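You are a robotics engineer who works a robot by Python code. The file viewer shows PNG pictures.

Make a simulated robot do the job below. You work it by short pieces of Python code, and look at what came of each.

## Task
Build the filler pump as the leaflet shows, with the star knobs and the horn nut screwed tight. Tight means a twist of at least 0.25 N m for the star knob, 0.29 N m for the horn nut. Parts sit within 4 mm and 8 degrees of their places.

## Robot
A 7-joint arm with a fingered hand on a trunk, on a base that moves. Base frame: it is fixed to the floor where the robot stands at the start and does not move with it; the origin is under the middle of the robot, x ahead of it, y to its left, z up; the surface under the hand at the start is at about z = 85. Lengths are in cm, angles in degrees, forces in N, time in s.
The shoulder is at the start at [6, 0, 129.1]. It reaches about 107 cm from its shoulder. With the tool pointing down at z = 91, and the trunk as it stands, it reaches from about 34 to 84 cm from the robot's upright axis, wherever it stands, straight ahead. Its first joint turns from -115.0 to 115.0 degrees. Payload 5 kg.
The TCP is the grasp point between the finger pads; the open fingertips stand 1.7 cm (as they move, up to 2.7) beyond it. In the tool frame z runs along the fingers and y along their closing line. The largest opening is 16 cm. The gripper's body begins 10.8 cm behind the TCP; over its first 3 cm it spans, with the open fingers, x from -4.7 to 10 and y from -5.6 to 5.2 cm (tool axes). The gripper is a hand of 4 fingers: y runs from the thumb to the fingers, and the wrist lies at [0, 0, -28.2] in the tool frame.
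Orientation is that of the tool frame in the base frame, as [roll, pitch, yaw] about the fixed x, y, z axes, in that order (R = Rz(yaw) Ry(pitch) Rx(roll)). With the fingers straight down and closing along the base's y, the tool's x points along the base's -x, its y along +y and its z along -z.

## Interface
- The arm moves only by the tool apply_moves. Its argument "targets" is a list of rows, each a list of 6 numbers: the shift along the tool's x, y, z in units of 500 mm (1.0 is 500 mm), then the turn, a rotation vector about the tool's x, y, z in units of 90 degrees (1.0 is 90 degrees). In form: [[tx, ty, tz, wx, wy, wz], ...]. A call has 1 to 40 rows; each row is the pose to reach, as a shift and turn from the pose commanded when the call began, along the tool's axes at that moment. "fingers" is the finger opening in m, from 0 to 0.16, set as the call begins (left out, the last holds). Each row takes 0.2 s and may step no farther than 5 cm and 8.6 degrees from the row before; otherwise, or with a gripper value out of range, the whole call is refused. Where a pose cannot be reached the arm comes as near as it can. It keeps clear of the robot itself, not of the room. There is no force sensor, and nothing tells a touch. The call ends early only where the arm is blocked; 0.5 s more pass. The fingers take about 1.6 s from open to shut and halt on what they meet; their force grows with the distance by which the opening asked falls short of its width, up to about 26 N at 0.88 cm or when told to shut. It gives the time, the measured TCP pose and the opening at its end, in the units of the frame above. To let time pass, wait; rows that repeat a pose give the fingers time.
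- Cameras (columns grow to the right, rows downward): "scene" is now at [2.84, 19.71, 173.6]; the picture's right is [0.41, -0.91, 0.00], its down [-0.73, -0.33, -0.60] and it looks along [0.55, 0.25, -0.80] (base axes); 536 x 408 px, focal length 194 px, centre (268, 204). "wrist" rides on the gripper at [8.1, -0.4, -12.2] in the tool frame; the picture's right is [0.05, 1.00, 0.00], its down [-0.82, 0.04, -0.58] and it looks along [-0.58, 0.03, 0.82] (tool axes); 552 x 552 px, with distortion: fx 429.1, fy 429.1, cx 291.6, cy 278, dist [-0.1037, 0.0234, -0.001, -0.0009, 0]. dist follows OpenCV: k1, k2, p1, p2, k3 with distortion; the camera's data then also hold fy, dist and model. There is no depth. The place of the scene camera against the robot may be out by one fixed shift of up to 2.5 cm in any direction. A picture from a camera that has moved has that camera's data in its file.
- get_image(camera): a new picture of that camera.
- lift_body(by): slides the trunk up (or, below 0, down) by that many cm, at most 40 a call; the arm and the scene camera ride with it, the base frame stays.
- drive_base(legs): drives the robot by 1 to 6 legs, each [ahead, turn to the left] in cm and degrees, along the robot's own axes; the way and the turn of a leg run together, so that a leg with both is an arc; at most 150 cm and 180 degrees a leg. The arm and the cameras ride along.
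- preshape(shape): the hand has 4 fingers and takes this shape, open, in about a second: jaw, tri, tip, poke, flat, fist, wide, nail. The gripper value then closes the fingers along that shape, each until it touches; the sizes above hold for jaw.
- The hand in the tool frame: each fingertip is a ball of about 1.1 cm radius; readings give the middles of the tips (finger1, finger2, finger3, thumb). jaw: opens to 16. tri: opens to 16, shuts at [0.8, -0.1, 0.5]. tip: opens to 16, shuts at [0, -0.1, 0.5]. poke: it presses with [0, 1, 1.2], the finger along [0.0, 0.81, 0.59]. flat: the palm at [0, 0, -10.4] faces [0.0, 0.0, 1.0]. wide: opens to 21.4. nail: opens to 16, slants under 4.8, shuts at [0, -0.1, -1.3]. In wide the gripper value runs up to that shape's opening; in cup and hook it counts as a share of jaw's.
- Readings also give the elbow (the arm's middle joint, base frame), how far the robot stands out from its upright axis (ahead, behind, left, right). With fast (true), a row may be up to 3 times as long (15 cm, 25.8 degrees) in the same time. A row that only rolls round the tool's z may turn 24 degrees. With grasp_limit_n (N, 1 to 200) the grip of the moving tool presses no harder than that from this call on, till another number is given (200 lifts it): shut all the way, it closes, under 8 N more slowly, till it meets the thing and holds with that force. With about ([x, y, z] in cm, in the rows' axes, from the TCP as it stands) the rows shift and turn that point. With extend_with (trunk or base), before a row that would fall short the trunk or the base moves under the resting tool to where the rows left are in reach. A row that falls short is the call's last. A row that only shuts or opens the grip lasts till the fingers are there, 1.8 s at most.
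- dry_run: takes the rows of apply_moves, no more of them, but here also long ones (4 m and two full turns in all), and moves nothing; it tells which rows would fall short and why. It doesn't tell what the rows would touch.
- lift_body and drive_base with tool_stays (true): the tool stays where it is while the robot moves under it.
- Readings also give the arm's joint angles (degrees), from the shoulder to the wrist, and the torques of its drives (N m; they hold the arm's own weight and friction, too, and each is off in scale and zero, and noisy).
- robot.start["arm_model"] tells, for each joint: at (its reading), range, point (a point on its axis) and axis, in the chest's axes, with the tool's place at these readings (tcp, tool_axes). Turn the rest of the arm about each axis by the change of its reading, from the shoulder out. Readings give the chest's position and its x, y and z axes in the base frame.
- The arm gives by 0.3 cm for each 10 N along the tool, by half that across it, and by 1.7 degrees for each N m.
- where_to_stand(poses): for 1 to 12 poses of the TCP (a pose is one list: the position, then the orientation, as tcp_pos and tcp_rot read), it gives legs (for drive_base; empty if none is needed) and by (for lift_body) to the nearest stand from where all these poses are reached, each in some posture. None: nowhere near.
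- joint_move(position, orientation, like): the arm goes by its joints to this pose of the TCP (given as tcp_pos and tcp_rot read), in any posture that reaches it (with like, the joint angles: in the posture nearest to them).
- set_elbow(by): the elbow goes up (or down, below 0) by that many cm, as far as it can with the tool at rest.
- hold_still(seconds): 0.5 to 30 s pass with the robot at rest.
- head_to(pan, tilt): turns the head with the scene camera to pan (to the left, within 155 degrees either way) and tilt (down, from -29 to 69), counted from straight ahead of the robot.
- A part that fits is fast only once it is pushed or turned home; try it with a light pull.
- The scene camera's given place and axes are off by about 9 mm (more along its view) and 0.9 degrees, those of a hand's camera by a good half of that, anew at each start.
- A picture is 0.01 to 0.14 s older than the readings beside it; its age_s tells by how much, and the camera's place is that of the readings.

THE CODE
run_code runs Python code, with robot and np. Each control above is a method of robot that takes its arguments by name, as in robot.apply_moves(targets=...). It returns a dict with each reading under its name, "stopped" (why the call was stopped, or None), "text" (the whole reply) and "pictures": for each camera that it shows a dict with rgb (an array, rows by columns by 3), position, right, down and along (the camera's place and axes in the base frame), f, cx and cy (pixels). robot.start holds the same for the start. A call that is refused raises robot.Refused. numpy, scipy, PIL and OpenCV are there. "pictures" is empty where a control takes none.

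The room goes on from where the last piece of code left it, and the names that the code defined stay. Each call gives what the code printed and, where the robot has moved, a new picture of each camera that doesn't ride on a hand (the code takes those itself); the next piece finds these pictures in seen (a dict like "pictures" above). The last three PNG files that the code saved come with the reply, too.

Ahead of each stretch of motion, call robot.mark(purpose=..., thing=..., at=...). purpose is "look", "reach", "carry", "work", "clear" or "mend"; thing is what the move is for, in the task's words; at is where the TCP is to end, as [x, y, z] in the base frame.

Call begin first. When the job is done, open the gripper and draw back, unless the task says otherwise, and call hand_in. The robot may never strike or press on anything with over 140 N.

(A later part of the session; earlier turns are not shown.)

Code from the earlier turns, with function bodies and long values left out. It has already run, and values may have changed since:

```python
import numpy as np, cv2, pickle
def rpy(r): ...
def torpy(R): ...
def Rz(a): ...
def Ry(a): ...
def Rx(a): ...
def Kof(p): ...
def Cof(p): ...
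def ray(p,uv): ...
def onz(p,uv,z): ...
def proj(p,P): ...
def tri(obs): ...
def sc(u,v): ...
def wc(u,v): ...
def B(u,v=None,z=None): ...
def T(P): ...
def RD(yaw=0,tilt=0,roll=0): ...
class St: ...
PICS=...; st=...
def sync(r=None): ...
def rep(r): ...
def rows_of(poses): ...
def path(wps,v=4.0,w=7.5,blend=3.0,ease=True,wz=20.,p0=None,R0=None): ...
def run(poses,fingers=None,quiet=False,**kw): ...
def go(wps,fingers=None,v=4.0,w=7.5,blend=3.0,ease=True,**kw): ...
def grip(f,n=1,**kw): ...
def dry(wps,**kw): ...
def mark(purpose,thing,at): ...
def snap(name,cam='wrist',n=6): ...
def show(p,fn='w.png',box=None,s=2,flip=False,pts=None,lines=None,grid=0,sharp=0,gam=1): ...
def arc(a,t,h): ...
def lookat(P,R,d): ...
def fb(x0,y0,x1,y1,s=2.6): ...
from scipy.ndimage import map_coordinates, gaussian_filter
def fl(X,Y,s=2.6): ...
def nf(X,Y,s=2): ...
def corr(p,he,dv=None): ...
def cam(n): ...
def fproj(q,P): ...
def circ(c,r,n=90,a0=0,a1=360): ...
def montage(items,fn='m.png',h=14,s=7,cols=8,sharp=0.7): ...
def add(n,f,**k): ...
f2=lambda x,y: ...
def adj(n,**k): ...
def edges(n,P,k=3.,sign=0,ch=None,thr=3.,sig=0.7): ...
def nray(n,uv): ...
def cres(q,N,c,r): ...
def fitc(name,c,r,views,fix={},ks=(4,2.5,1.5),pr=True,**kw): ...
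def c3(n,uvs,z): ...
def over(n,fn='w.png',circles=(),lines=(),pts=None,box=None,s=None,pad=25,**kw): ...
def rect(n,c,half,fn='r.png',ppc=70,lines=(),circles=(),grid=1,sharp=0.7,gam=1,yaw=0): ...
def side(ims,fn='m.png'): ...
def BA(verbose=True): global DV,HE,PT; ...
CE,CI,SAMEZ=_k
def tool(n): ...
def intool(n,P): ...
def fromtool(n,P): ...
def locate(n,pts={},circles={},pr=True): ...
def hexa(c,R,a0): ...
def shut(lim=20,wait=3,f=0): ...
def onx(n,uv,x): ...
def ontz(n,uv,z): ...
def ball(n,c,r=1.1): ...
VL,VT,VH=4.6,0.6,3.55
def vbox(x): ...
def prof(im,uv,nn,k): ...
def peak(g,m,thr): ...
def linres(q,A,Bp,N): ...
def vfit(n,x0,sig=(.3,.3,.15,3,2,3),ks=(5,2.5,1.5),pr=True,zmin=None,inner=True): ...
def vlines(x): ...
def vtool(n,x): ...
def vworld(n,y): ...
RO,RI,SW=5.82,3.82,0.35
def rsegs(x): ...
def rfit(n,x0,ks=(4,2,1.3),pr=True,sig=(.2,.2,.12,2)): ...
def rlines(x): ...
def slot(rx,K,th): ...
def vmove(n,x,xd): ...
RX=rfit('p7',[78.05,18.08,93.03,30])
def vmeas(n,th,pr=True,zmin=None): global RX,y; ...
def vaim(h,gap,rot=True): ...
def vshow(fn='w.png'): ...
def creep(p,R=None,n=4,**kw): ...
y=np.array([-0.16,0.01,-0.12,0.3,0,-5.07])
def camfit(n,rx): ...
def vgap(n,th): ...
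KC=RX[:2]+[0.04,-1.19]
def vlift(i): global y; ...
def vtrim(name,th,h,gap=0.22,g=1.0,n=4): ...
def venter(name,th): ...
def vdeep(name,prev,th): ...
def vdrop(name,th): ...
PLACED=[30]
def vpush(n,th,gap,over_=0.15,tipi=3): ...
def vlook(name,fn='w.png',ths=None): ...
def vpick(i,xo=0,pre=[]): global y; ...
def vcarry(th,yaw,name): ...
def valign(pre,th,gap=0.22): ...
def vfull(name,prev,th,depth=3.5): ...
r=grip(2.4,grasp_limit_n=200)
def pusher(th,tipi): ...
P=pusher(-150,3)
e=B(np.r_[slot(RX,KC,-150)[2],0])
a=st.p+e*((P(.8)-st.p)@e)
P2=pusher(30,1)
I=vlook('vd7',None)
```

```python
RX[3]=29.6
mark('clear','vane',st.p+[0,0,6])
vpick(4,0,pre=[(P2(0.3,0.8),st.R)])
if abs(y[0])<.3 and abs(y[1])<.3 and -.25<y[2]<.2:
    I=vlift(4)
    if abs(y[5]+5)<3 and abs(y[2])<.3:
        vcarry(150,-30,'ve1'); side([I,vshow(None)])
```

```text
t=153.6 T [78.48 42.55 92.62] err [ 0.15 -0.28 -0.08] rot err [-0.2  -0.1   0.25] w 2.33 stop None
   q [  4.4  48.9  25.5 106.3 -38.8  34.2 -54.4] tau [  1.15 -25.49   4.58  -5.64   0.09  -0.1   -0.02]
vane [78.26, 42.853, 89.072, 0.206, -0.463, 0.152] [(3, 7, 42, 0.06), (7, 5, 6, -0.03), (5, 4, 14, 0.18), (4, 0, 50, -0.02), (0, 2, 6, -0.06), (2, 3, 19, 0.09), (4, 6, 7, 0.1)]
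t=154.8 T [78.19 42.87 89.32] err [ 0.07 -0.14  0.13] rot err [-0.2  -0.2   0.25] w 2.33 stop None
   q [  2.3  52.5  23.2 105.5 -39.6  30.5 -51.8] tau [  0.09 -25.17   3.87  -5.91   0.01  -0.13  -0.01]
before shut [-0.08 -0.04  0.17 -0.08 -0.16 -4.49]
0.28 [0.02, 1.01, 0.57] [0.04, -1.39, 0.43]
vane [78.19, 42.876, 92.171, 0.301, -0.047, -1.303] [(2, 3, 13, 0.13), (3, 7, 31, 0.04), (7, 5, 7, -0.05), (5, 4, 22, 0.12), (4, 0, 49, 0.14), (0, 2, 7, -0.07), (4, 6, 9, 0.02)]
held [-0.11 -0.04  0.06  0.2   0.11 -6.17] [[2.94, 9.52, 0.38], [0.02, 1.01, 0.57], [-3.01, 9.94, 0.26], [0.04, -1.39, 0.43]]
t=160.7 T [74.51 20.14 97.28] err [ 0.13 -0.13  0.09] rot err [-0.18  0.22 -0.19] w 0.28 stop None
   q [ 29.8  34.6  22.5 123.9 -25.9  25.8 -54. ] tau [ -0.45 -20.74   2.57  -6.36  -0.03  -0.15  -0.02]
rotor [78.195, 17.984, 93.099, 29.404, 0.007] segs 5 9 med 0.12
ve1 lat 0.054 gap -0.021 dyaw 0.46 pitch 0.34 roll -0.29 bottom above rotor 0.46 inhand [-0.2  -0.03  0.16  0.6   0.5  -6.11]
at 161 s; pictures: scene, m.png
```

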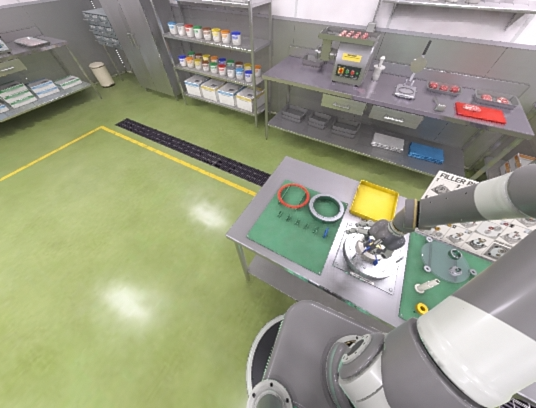

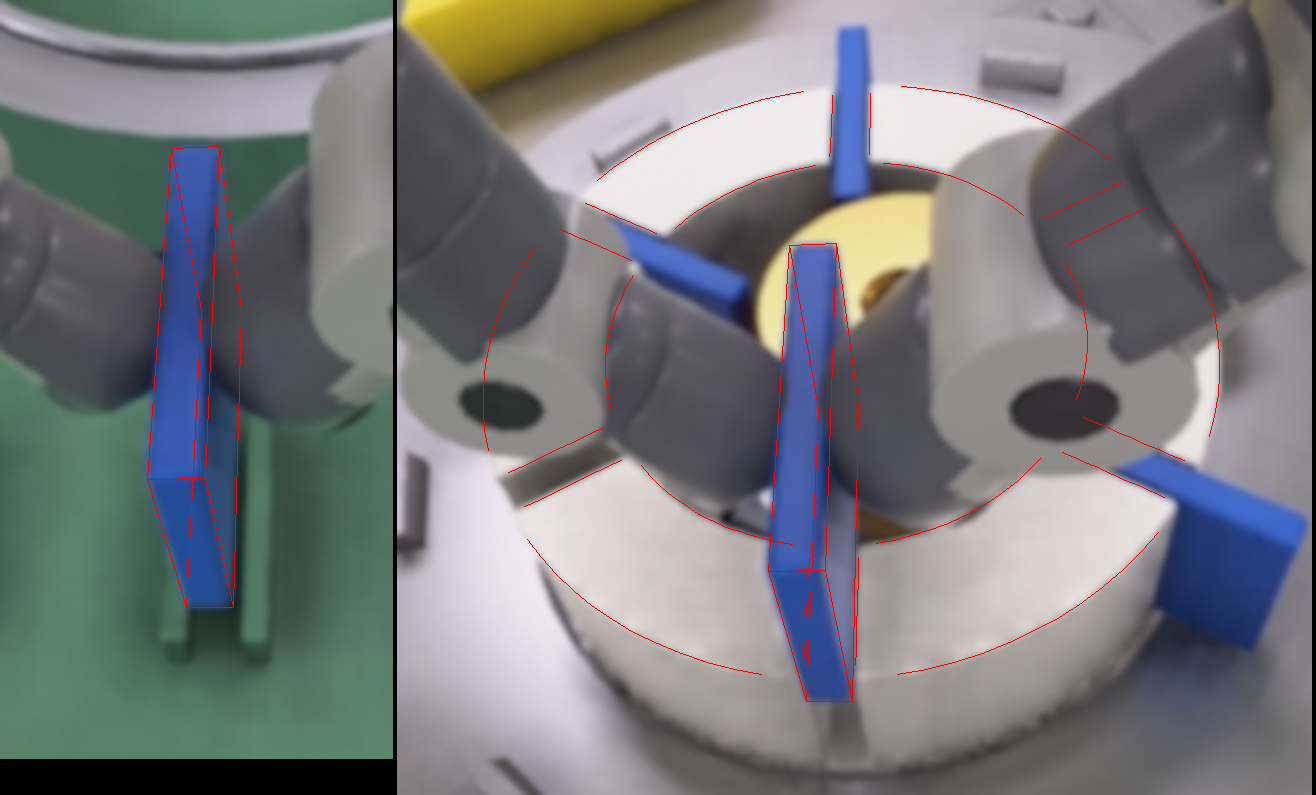

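```python
def vmeas(n,th,pr=True,zmin=None):
    global y,RX
    snap(n); x=vfit(n,vworld(n,y),pr=False,zmin=zmin); y=vtool(n,x); rx=rfit(n,RX,pr=pr)
    K=KC+(rx[:2]-RX[:2])
    c,tha,e,nn=slot(rx,K,th); C=vbox(x); bot=C[1::2].mean(0)
    dyaw=(x[3]-tha+90)%180-90; s=(bot[:2]-rx[:2])@e
    lat=(bot[:2]-c)@nn+np.radians(dyaw)*(4.8-s)
    print(n,'lat %.3f gap %.3f dyaw %.2f pitch %.2f roll %.2f bottom above rotor %.2f'%(lat,(bot[:2]-c)@e,dyaw,x[4],x[5],bot[2]-rx[2]),'inhand',y)
    st.v=dict(n=n,x=x,rx=rx,c=c,e=e,nn=nn,yaw=x[3]-dyaw,lat=lat,gap=(bot[:2]-c)@e,h=bot[2]-rx[2],dyaw=dyaw)
    return st.v
vmeas('ve1',150)
if valign('ve2',150,0.25): d,ch=venter('ve3',150); over('ve3','w.png',lines=vlines(vworld('ve3',y))+rlines(rfit('ve3',RX)),pad=40,s=3)
```

```text
rotor [78.196, 17.984, 93.098, 29.402, 0.007] segs 5 9 med 0.13
ve1 lat 0.056 gap 0.058 dyaw 0.47 pitch 0.29 roll -0.30 bottom above rotor 0.45 inhand [-0.2  -0.03  0.16  0.61  0.46 -6.12]
t=161.7 T [74.32 20.19 96.85] err [ 0.08 -0.23 -0.02] rot err [-0.18  0.22 -0.19] w 0.28 stop None
   q [ 29.3  34.8  22.1 124.2 -26.   25.  -53.4] tau [ -0.19 -20.93   1.56  -6.    -0.01  -0.22  -0.05]
rotor [78.071, 17.917, 93.095, 29.484, 0.011] segs 5 7 med 0.07
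ve2a lat -0.028 gap 0.269 dyaw 0.52 pitch -0.49 roll -0.41 bottom above rotor 0.21 inhand [-0.16 -0.03  0.14  0.71 -0.25 -6.26]
t=162.7 T [74.39 20.18 96.34] err [ 0.15 -0.23  0.03] rot err [ 0.06 -0.16  0.11] w 0.28 stop None
   q [ 29.3  35.5  21.8 124.4 -25.9  23.6 -53. ] tau [  0.53 -21.77   2.78  -5.71   0.09  -0.25  -0.08]
entered depth -0.36 refit change [-0.   -0.    0.    0.02 -0.05  0.11]
rotor [78.089, 18.04, 93.028, 29.583, 0.011] segs 3 7 med 0.09
at 163 s; pictures: scene, w.png
```

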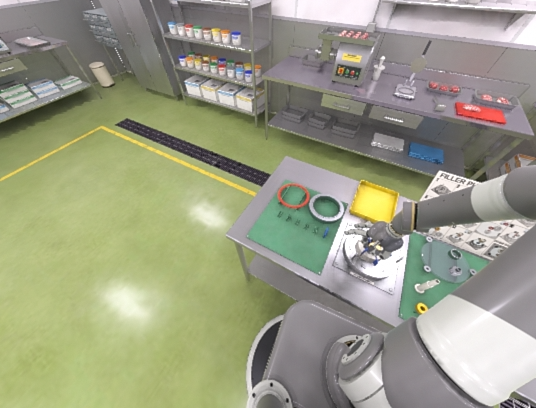

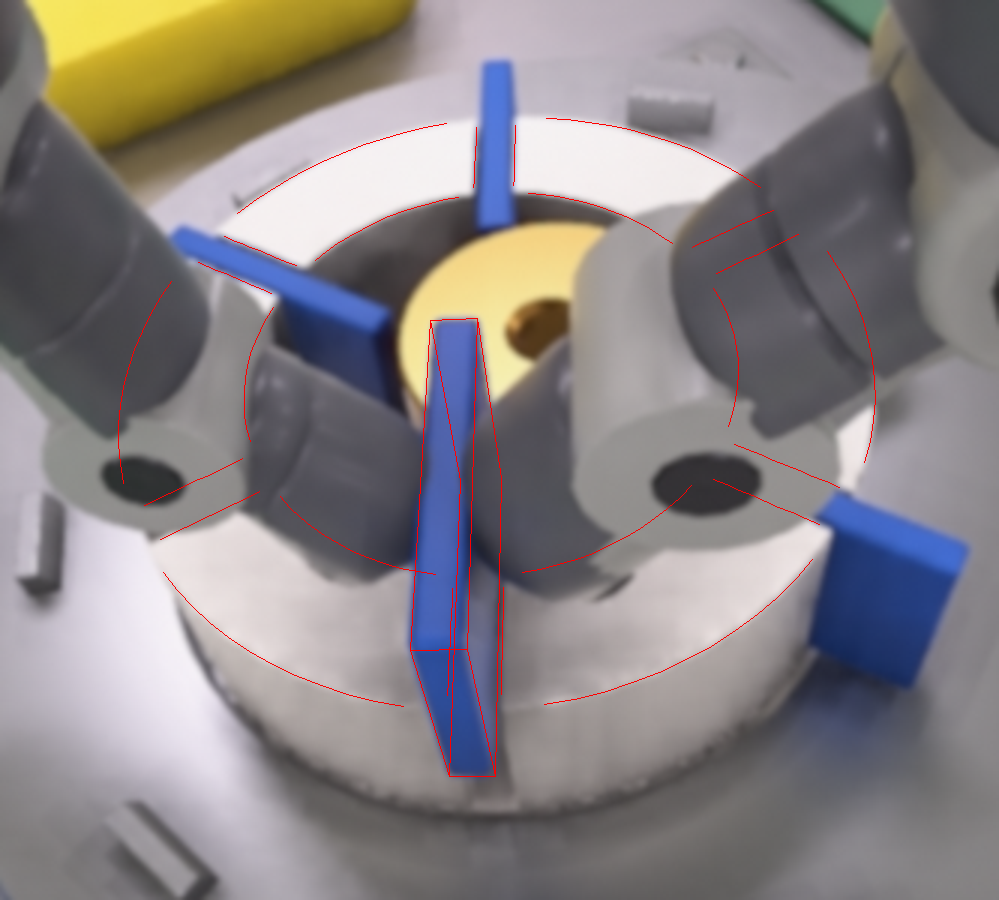

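```python
def vdeep(name,prev,th,leave=0.03):
    rx=rfit(prev,RX,pr=False); k=np.r_[KC-RX[:2]+rx[:2],rx[2],2.4]
    x=vworld(prev,y); c,tha,e,nn=slot(rx,k,th); bot=vbox(x)[1::2].mean(0); gap=(bot[:2]-c)@e; e=np.r_[e,0]
    t,R=tool(prev); dz=t[2]-(rx[2]+2.2); p=st.p.copy(); g=gap-leave
    run([(p+B(-g*a*e)+[0,0,-dz*b],st.R) for a,b in ((0,.25),(.25,.6),(.65,.9),(1,1))])
    snap(name); return vgap(name,th)
vdeep('ve4','ve3',150,0.0)
mark('clear','vane',st.p+[0,0,5])
r=grip(2.4,grasp_limit_n=200); PLACED.append(150)
vlook('ve5')
```

```text
t=163.7 T [74.52 20.21 95.22] err [ 0.01 -0.05  0.05] rot err [ 0.06 -0.16 -0.09] w 0.28 stop None
   q [ 28.4  37.2  20.7 123.8 -26.3  22.3 -52.2] tau [  1.43 -20.67   2.94  -6.16  -0.03  -0.23  -0.02]
rotor [78.101, 17.95, 92.992, 29.465, 0.01] segs 5 5 med 0.06
cam [78.09 16.79 92.96  2.45] rel [-0.01 -1.16] gap 0.055 lat -0.067 depth -1.51
t=165.2 T [74.53 20.2  95.25] err [ 0.03 -0.06  0.08] rot err [ 0.01 -0.25 -0.09] w 2.37 stop None
   q [ 28.4  37.1  20.7 123.8 -26.3  22.3 -52.2] tau [ -0.12 -21.99   2.14  -5.96   0.04  -0.09  -0.09]
rotor [78.053, 17.984, 93.013, 29.406, 0.009] segs 7 8 med 0.07
at 165 s; pictures: scene, w.png
```

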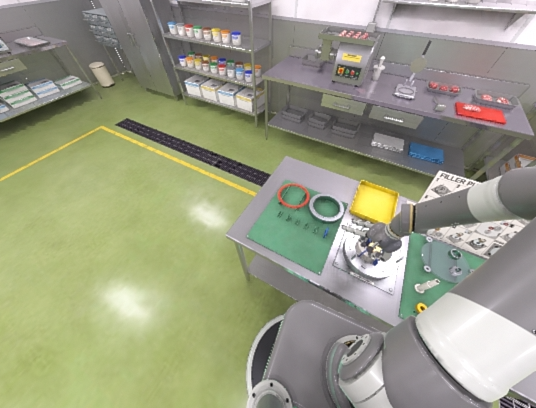

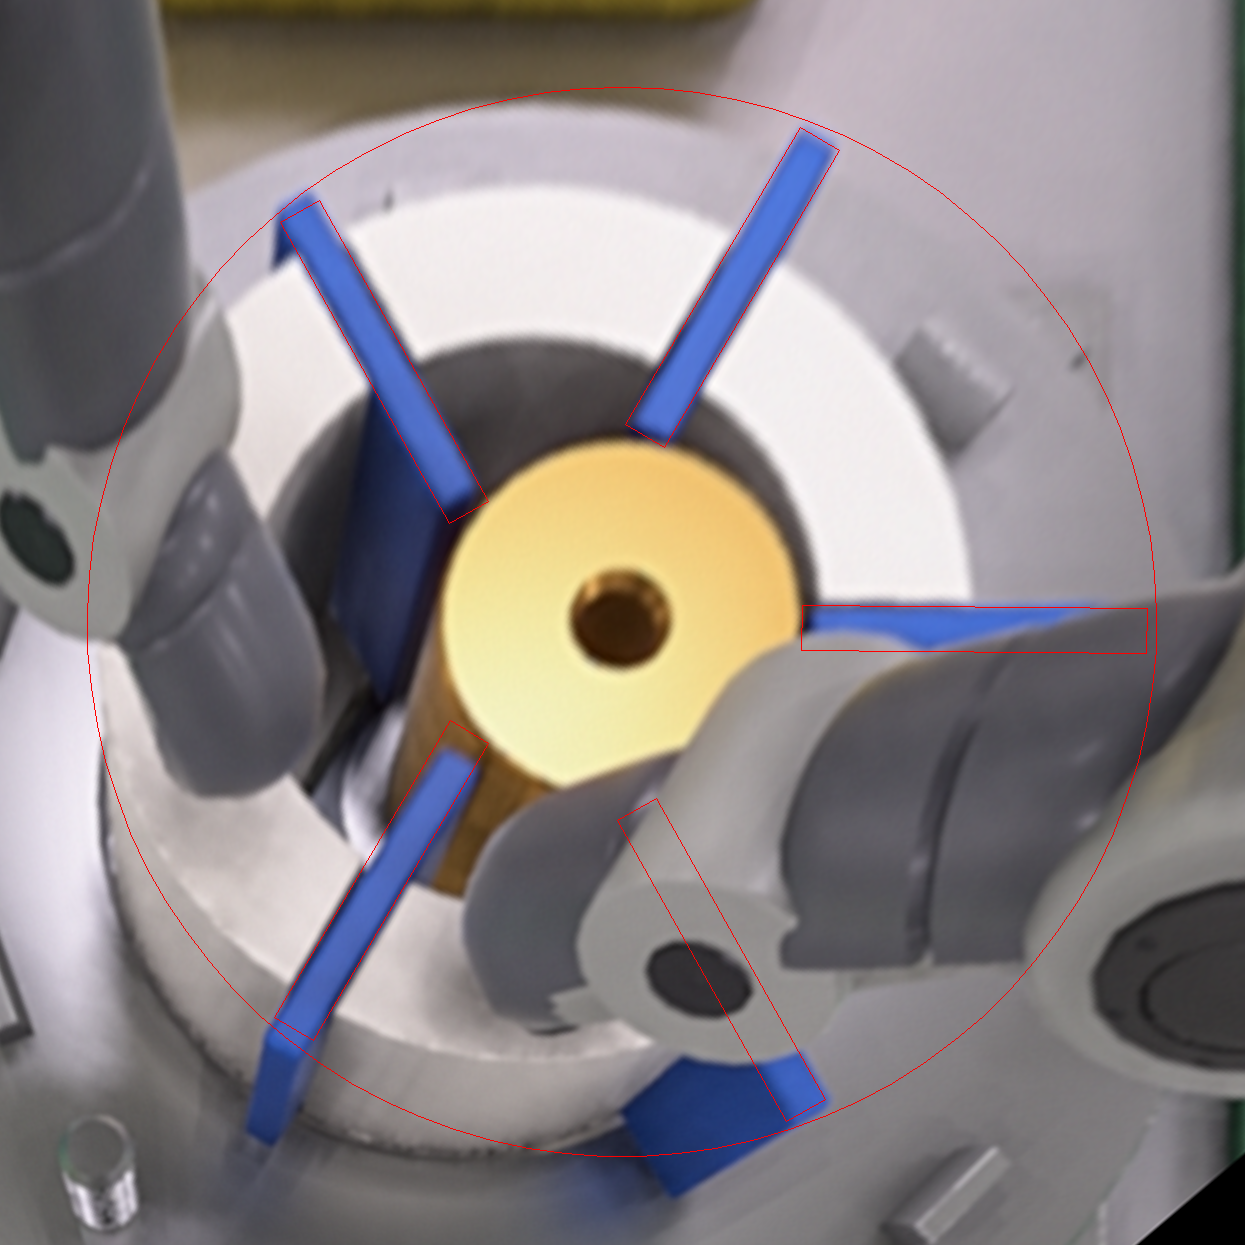

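```python
RX[3]=29.5
P3=pusher(150,1)
mark('work','vane',P3(0)); hi=st.p[2]-P3(0)[2]
run(path([(P3(.7,hi+.2),st.R),(P3(.7,0),st.R)],v=1.6,blend=.7,ease=False)+[(P3(d),st.R) for d in (.45,.2,.02,-.08)])
I=vlook('ve6',None); print(st.last['fingertips'])
mark('clear','vane',P3(.5,5))
run([(P3(.2),st.R),(P3(.5,.3),st.R),(P3(.5,2),st.R),(P3(.3,4),st.R)])
J=vlook('ve7',None); side([I.resize((800,800)),J.resize((800,800))])
```

```text
t=167.3 T [70.76 19.69 92.98] err [-0.04 -0.1   0.12] rot err [ 0.14 -0.21  0.01] w 2.39 stop None
   q [ 27.3  37.7  17.5 129.3 -26.5  14.5 -49.2] tau [  0.78 -20.34   1.97  -6.41   0.06  -0.58  -0.06]
rotor [78.171, 18.033, 93.069, 29.421, 0.011] segs 11 11 med 0.09
[[3.08, 12.18, -1.21], [0.02, 2.15, 0.62], [-3.02, 12.29, -1.28], [-0.06, -2.49, 0.44]]
t=168.9 T [70.33 19.93 96.8 ] err [-0.14 -0.05 -0.06] rot err [ 0.04 -0.38 -0.08] w 2.41 stop None
   q [ 31.3  32.   22.2 131.2 -25.4  19.6 -52.1] tau [  0.47 -17.04   1.84  -5.5    0.15  -0.16  -0.05]
rotor [78.036, 17.995, 93.066, 29.528, 0.013] segs 9 10 med 0.08
at 169 s; pictures: scene, m.png
```

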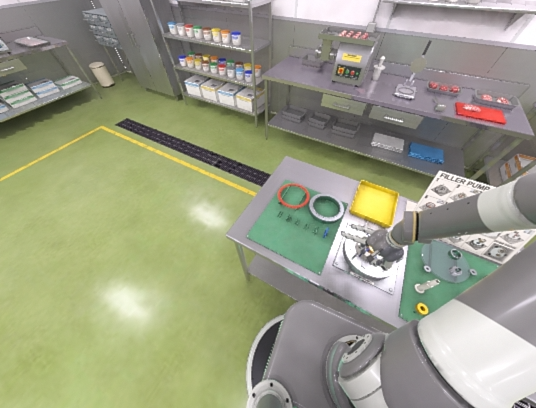

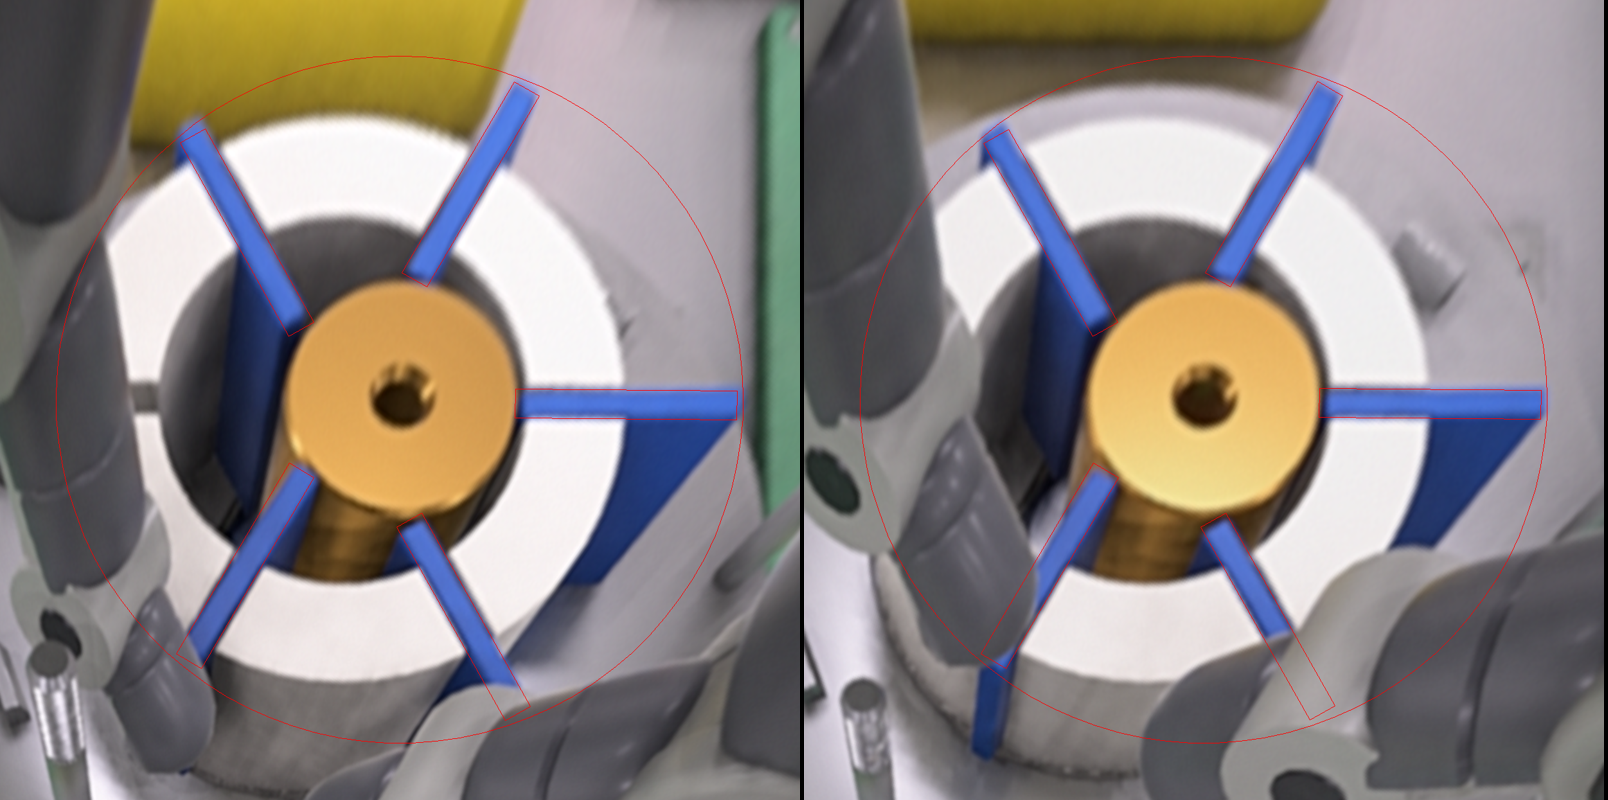

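```python
vpick(5,0)
if abs(y[0])<.3 and abs(y[1])<.3 and -.25<y[2]<.25:
    I=vlift(5)
    if abs(y[5]+5)<3 and abs(y[2])<.3:
        vcarry(90,-90,'vf1'); side([I,vshow(None)])
```

```text
t=171.8 T [78.54 37.74 92.84] err [ 0.21 -0.08  0.14] rot err [-0.1   0.1  -0.15] w 2.41 stop None
   q [  9.9  47.4  25.3 109.4 -37.8  32.6 -58.7] tau [ -0.16 -24.7    5.14  -5.64   0.12  -0.05  -0.02]
vane [78.207, 37.831, 89.099, -0.028, -0.331, -0.002] [(3, 7, 44, 0.08), (7, 5, 6, -0.02), (5, 4, 14, 0.24), (4, 0, 50, -0.03), (0, 2, 6, -0.05), (2, 3, 19, 0.31), (4, 6, 7, 0.09)]
t=173.2 T [78.3  37.88 89.15] err [ 0.14 -0.    0.19] rot err [-0.1   0.1  -0.15] w 2.41 stop None
   q [  7.8  51.5  22.6 108.4 -38.7  28.4 -56.1] tau [  0.19 -25.78   4.46  -5.64  -0.06  -0.16  -0.06]
before shut [ 0.01  0.03 -0.07  0.33 -0.21 -4.75]
0.24 [-0.03, 1.01, 0.61] [0.01, -1.39, 0.44]
vane [78.36, 37.696, 92.073, 0.104, 0.036, 0.194] [(3, 7, 31, -0.01), (7, 5, 7, -0.02), (5, 4, 22, 0.11), (4, 0, 55, 0.11), (0, 2, 8, -0.05), (2, 3, 11, 0.24), (4, 6, 9, -0.0)]
held [-0.03 -0.03 -0.18  0.46  0.12 -4.82] [[3.04, 9.6, 0.43], [-0.03, 1.01, 0.61], [-2.94, 9.41, 0.54], [0.01, -1.39, 0.44]]
t=180.2 T [78.33 21.69 96.92] err [ 0.19 -0.14 -0.03] rot err [-0.33 -0.27  0.27] w 0.24 stop None
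   q [  7.6  35.1   3.8 118.9 -13.7  24.6   2.1] tau [  0.58 -23.19  -0.18  -7.06  -0.18  -0.43   0.1 ]
rotor [77.959, 18.094, 93.127, 29.541, 0.009] segs 7 9 med 0.07
vf1 lat -0.267 gap 0.084 dyaw 0.23 pitch -1.15 roll -0.08 bottom above rotor 0.36 inhand [-0.05 -0.03 -0.12  0.58 -0.62 -5.05]
at 180 s; pictures: scene, m.png
```

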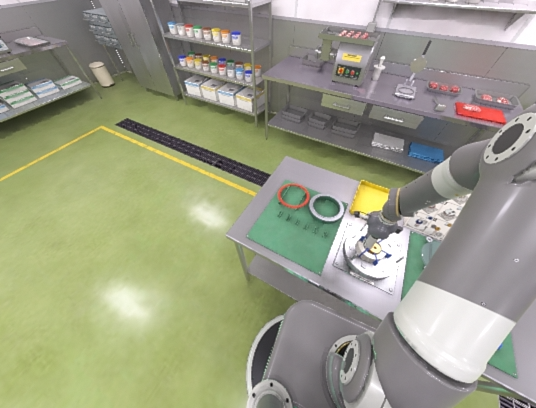

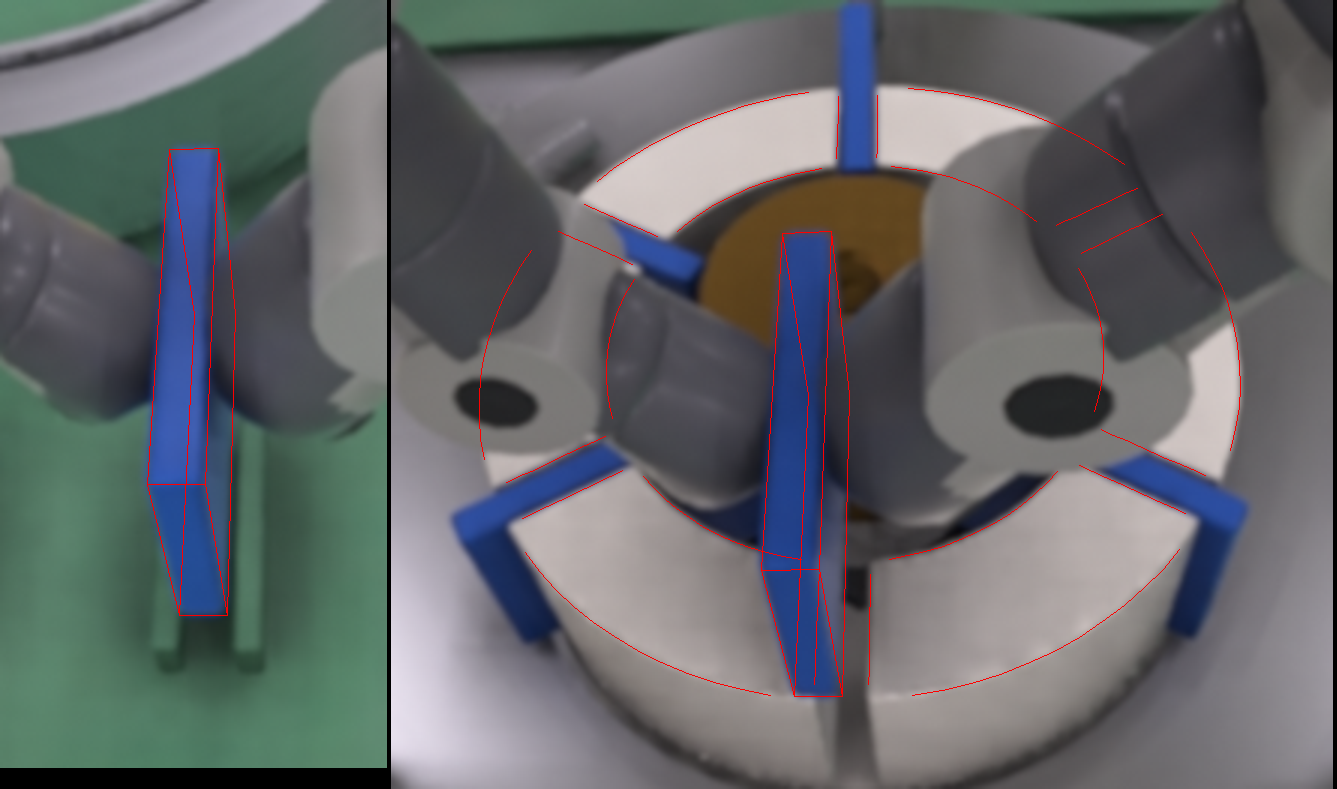

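```python
if valign('vf2',90,0.25):
    d,ch=venter('vf3',90)
    if d<-0.2 and abs(ch[2])<.12 and abs(ch[4])<2:
        vdeep('vf4','vf3',90,0.0)
        mark('clear','vane',st.p+[0,0,5])
        r=grip(2.4,grasp_limit_n=200); PLACED.append(90)
        vlook('vf5')
```

```text
t=181.4 T [78.   21.83 96.79] err [ 0.13 -0.17  0.05] rot err [0.08 0.12 0.17] w 0.24 stop None
   q [  8.1  35.1   4.3 119.3 -13.4  24.4   1.7] tau [  0.63 -21.55   0.81  -6.95   0.02  -0.21  -0.06]
rotor [77.903, 18.09, 93.089, 29.462, 0.012] segs 5 9 med 0.09
vf2a lat 0.064 gap 0.287 dyaw 0.37 pitch -0.23 roll 0.05 bottom above rotor 0.30 inhand [-0.05 -0.04 -0.15  0.66 -0.17 -4.62]
t=182.3 T [78.   21.86 96.78] err [ 0.06 -0.13  0.08] rot err [0.08 0.12 0.07] w 0.24 stop None
   q [  8.1  35.2   4.4 119.3 -13.4  24.4   1.8] tau [  0.49 -22.73   0.18  -7.58  -0.01  -0.29  -0.06]
rotor [77.9, 18.102, 93.113, 29.407, 0.012] segs 5 8 med 0.11
vf2b lat 0.078 gap 0.312 dyaw 0.35 pitch -0.40 roll 0.11 bottom above rotor 0.27 inhand [-0.04 -0.04 -0.16  0.64 -0.35 -4.54]
t=183.2 T [78.13 21.88 96.72] err [ 0.12 -0.11  0.06] rot err [0.08 0.12 0.07] w 0.24 stop None
   q [  8.1  35.3   4.3 119.1 -13.4  24.5   1.8] tau [  0.63 -22.28   0.73  -6.94   0.03  -0.21   0.06]
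rotor [77.992, 18.107, 93.093, 29.491, 0.012] segs 5 9 med 0.09
vf2c lat -0.030 gap 0.351 dyaw 0.33 pitch -0.59 roll 0.19 bottom above rotor 0.24 inhand [-0.04 -0.04 -0.15  0.64 -0.5  -4.47]
t=184.4 T [78.13 21.86 96.05] err [ 0.11 -0.13 -0.01] rot err [0.08 0.12 0.07] w 0.24 stop None
   q [  7.9  36.    4.2 119.  -13.3  23.7   2.1] tau [  0.55 -22.28  -0.09  -7.12   0.07  -0.33   0.02]
entered depth -0.35 refit change [ 0.01  0.   -0.02 -0.05 -0.03 -0.63]
t=185.5 T [77.95 21.43 95.4 ] err [-0.06 -0.21  0.19] rot err [0.08 0.12 0.07] w 0.24 stop None
   q [  8.3  37.2   4.1 118.8 -13.2  22.6   2.1] tau [  1.45 -23.16   1.02  -6.43   0.02  -0.21  -0.08]
rotor [78.031, 17.989, 93.131, 29.507, 0.012] segs 4 7 med 0.07
cam [78.1  16.81 93.1   2.41] rel [ 0.07 -1.18] gap 0.024 lat 0.022 depth -1.22
t=187.0 T [77.97 21.44 95.42] err [-0.04 -0.2   0.21] rot err [0.08 0.12 0.07] w 2.34 stop None
   q [  8.3  37.2   4.1 118.9 -13.2  22.5   2.1] tau [  0.41 -22.6   -1.02  -5.75  -0.06  -0.19  -0.02]
rotor [78.02, 18.079, 93.166, 29.506, 0.012] segs 8 8 med 0.09
at 187 s; pictures: scene, w.png
```

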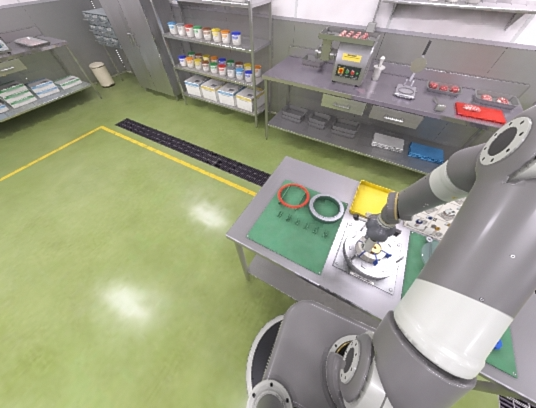

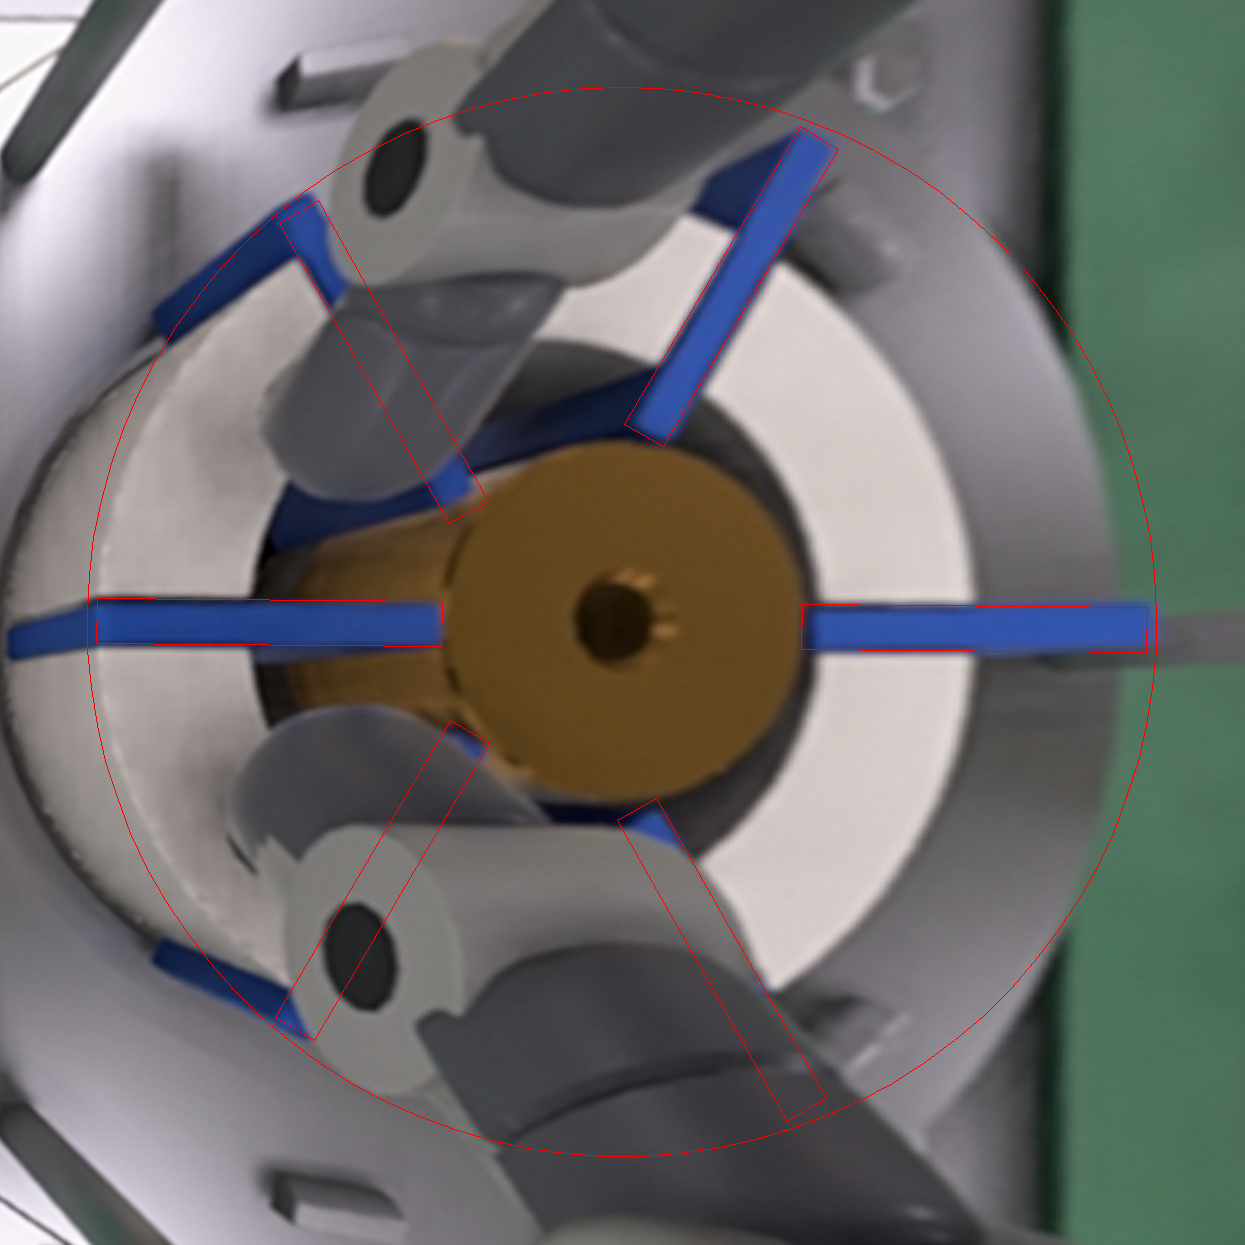

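```python
def vends(n,ths=(30,-30,-90,-150,150,90),dz=-0.03):
    rx=rfit(n,RX,pr=False); q=cam(n); f=PICS[n]['rgb'].astype(float)
    ch=gaussian_filter(f[...,2]-f[...,0],.5); out={}
    for th in ths:
        c,tha,e,nn=slot(rx,KC-RX[:2]+rx[:2],th); o=[]
        for sg in (-1,1):
            s=np.arange(-.6,.61,.02); pf=0
            for l in (-.12,0,.12):
                P=np.c_[c+np.outer(sg*VL/2+s,e)+l*nn,np.full(len(s),rx[2]+dz)]; w=fproj(q,P); pf=pf+map_coordinates(ch,[w[:,1],w[:,0]],order=3,mode='nearest')/3
            d=-sg*np.gradient(pf); j=d.argmax(); ins=pf[np.clip(j-sg*10,0,len(s)-1)]
            o.append(round(float(s[j]),2) if ins>70 and d[j]>1.5 else None)
        out[th]=o
    print(n,out)
for n in ('vb7','vc5','vd5','vd6','vd7','ve5','ve6','ve7','vf1','vf5'): vends(n)
side([rect(n,[78.1,16.9,89.8],11,None,36,circles=[[78.1,16.88,0,9.05]],grid=0) for n in ('w4','w7')],'a.png')
```

```text
vb7 {30: [0.14, 0.12], -30: [-0.08, -0.06], -90: [None, None], -150: [None, None], 150: [None, None], 90: [None, None]}
vc5 {30: [None, None], -30: [None, 0.0], -90: [0.06, 0.1], -150: [None, None], 150: [None, None], 90: [None, None]}
vd5 {30: [None, 0.16], -30: [0.0, 0.08], -90: [0.06, None], -150: [0.18, 0.24], 150: [None, None], 90: [None, None]}
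vd6 {30: [-0.02, 0.22], -30: [-0.02, None], -90: [0.08, None], -150: [-0.06, None], 150: [None, None], 90: [None, None]}
vd7 {30: [-0.04, -0.02], -30: [0.04, 0.02], -90: [None, None], -150: [None, None], 150: [None, None], 90: [None, None]}
ve5 {30: [0.18, 0.18], -30: [-0.04, 0.02], -90: [None, None], -150: [None, 0.12], 150: [0.32, 0.36], 90: [None, None]}
ve6 {30: [None, 0.26], -30: [0.0, 0.02], -90: [0.04, 0.08], -150: [0.08, None], 150: [-0.1, -0.22], 90: [None, None]}
ve7 {30: [None, 0.2], -30: [-0.02, 0.0], -90: [0.04, 0.08], -150: [0.08, None], 150: [0.06, None], 90: [None, None]}
vf1 {30: [None, 0.2], -30: [-0.06, None], -90: [0.06, 0.12], -150: [None, None], 150: [None, 0.08], 90: [None, None]}
vf5 {30: [0.22, 0.18], -30: [-0.06, 0.02], -90: [0.06, 0.1], -150: [0.04, None], 150: [None, None], 90: [0.02, 0.04]}
at 187 s; pictures: a.png
```

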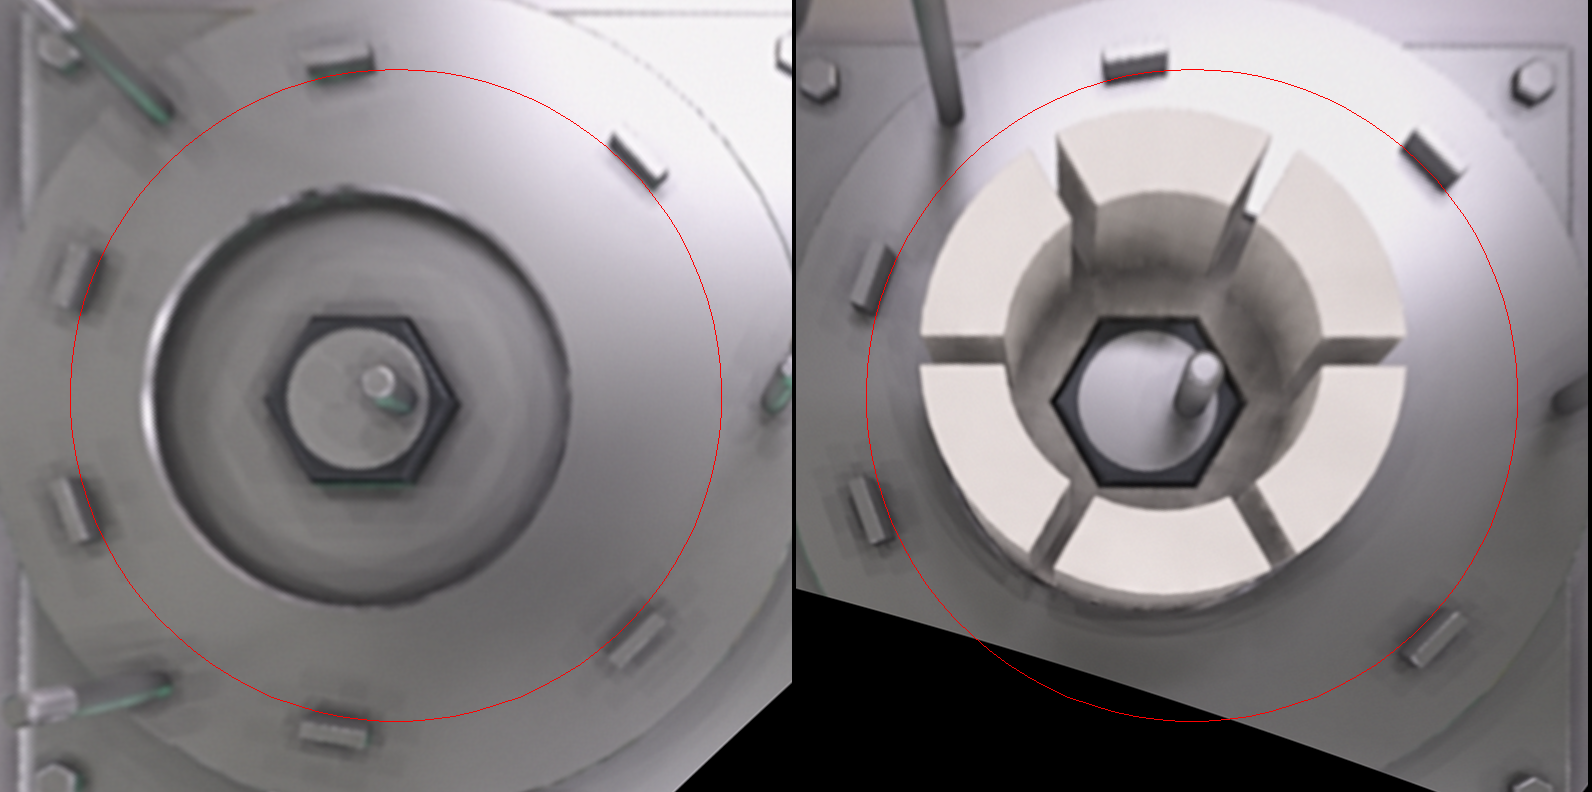

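```python
R30=RD(29.6,0,5); Rk=st.R.copy(); st.R=R30; P2=pusher(30,1); st.R=Rk
mark('mend','vane',P2(0))
up=st.p+[0,0,4]
run(path([(up,st.R),(P2(.55,6.3),R30),(P2(.55,0),R30)],v=2.6,blend=1.2,w=8.2)+[(P2(d),R30) for d in (.3,.12,.02)])
snap('vf6'); vends('vf6')
mark('clear','vane',P2(.5,6))
run([(P2(.25),R30),(P2(.5,.1),R30),(P2(.5,1.5),R30),(P2(.4,4),R30),(P2(.2,6.5),R30)])
snap('vf7'); vends('vf7'); vlook('vf7')
```

```text
t=192.3 T [85.58 19.7  93.  ] err [ 0.   -0.02 -0.  ] rot err [-0.1   0.17 -0.1 ] w 2.38 stop None
   q [  33.2   55.2   33.    96.3  -47.8   49.2 -111.4] tau [ -0.67 -26.81   6.22  -6.78   0.09   0.05   0.08]
vf6 {30: [0.02, 0.0], -30: [0.04, 0.02], -90: [None, None], -150: [None, None], 150: [0.04, None], 90: [-0.02, 0.0]}
t=193.9 T [85.86 19.65 99.72] err [ 0.13 -0.15  0.22] rot err [-0.05  0.09  0.  ] w 2.38 stop None
   q [  35.2   48.8   36.1   97.1  -45.5   55.6 -115.6] tau [ -0.65 -25.52   6.04  -8.29   0.12   0.15  -0.04]
vf7 {30: [0.0, 0.0], -30: [0.02, 0.02], -90: [None, None], -150: [None, None], 150: [None, None], 90: [-0.02, 0.0]}
rotor [78.188, 18.055, 93.03, 29.533, 0.008] segs 6 8 med 0.1
at 194 s; pictures: scene, w.png
```

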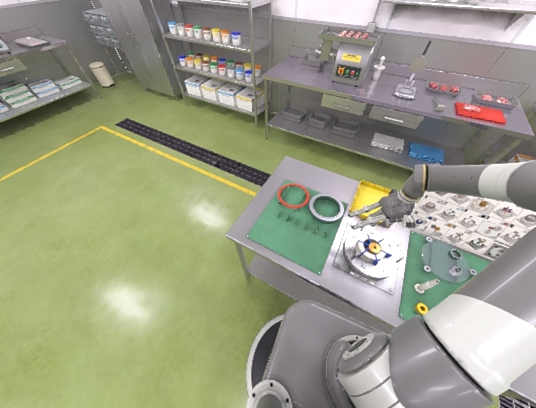

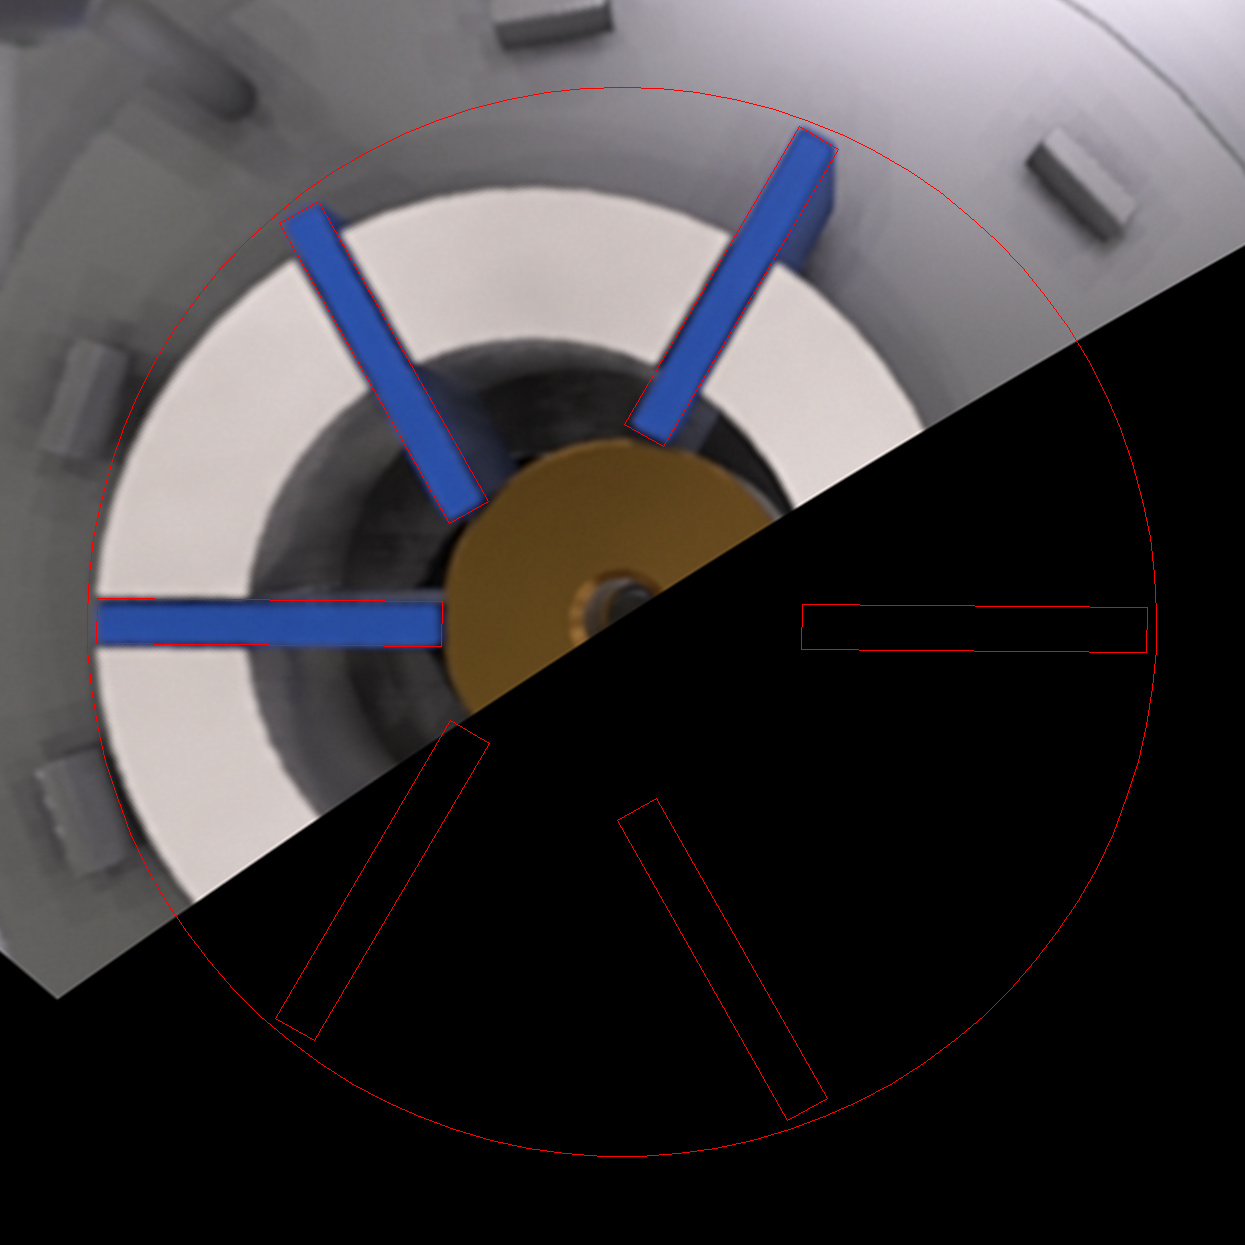

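```python
import time
def addrot(n):
    rx=rfit(n,RX,pr=False); q=cam(n); N=nray(n,st.rE)
    for nm,r in (('rot2O',RO),('rot2I',RI)):
        X=onz(q,st.rE,rx[2]); d=X[:,:2]-rx[:2]; R=np.linalg.norm(d,axis=1); a=(np.degrees(np.arctan2(d[:,1],d[:,0]))-rx[3])%60
        ok=(np.abs(cres(q,N,rx[:3],r))<0.6)&(a>8)&(a<52)
        if ok.sum()>8: CE[(n,nm)]=st.rE[ok]
for n in ('p7','v5','v9','v12','vb2','vb6','vb7','vc1','vc3','vc5','vd2a','vd5','vd7','ve2a','ve5','ve7','vf1','vf3','vf5','vf7'): addrot(n)
for n in ('v1','vh3','vh5'): pass
its=[]
for n in ('v5','vb2','vc1','vc5','vf1','vf7','ve7','vd5'):
    for a in ('bFL','bFR','bNL','mRfl','mLfr','lugFL','lugNL','lugR','spig','horn','sR'):
        uv=fproj(cam(n),PT[a])[0]
        if uv.min()>12 and uv.max()<540 and (PT[a]-cam(n)['position'])@cam(n)['along']>10: its.append((n,a,uv))
montage(its,cols=8); print([(i,n,a) for i,(n,a,_) in enumerate(its)])
```

```text
[(0, 'v5', 'bFL'), (1, 'v5', 'mLfr'), (2, 'vb2', 'bFL'), (3, 'vb2', 'bFR'), (4, 'vb2', 'mRfl'), (5, 'vb2', 'lugFL'), (6, 'vc1', 'bFR'), (7, 'vc1', 'lugFL'), (8, 'vc1', 'lugNL'), (9, 'vc1', 'lugR'), (10, 'vc1', 'spig'), (11, 'vc1', 'horn'), (12, 'vc1', 'sR'), (13, 'vc5', 'bFR'), (14, 'vc5', 'lugNL'), (15, 'vc5', 'lugR'), (16, 'vc5', 'sR'), (17, 'vf1', 'bFL'), (18, 'vf1', 'bFR'), (19, 'vf1', 'bNL'), (20, 'vf1', 'mRfl'), (21, 'vf1', 'lugFL'), (22, 'vf1', 'lugNL'), (23, 'vf1', 'lugR'), (24, 'vf1', 'sR'), (25, 'vf7', 'bFL'), (26, 'vf7', 'bFR'), (27, 'vf7', 'mLfr'), (28, 've7', 'bFL'), (29, 've7', 'bFR'), (30, 've7', 'bNL'), (31, 've7', 'mRfl'), (32, 've7', 'lugFL'), (33, 've7', 'lugNL'), (34, 've7', 'sR'), (35, 'vd5', 'bFL'), (36, 'vd5', 'mLfr')]
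at 194 s; pictures: m.png
```

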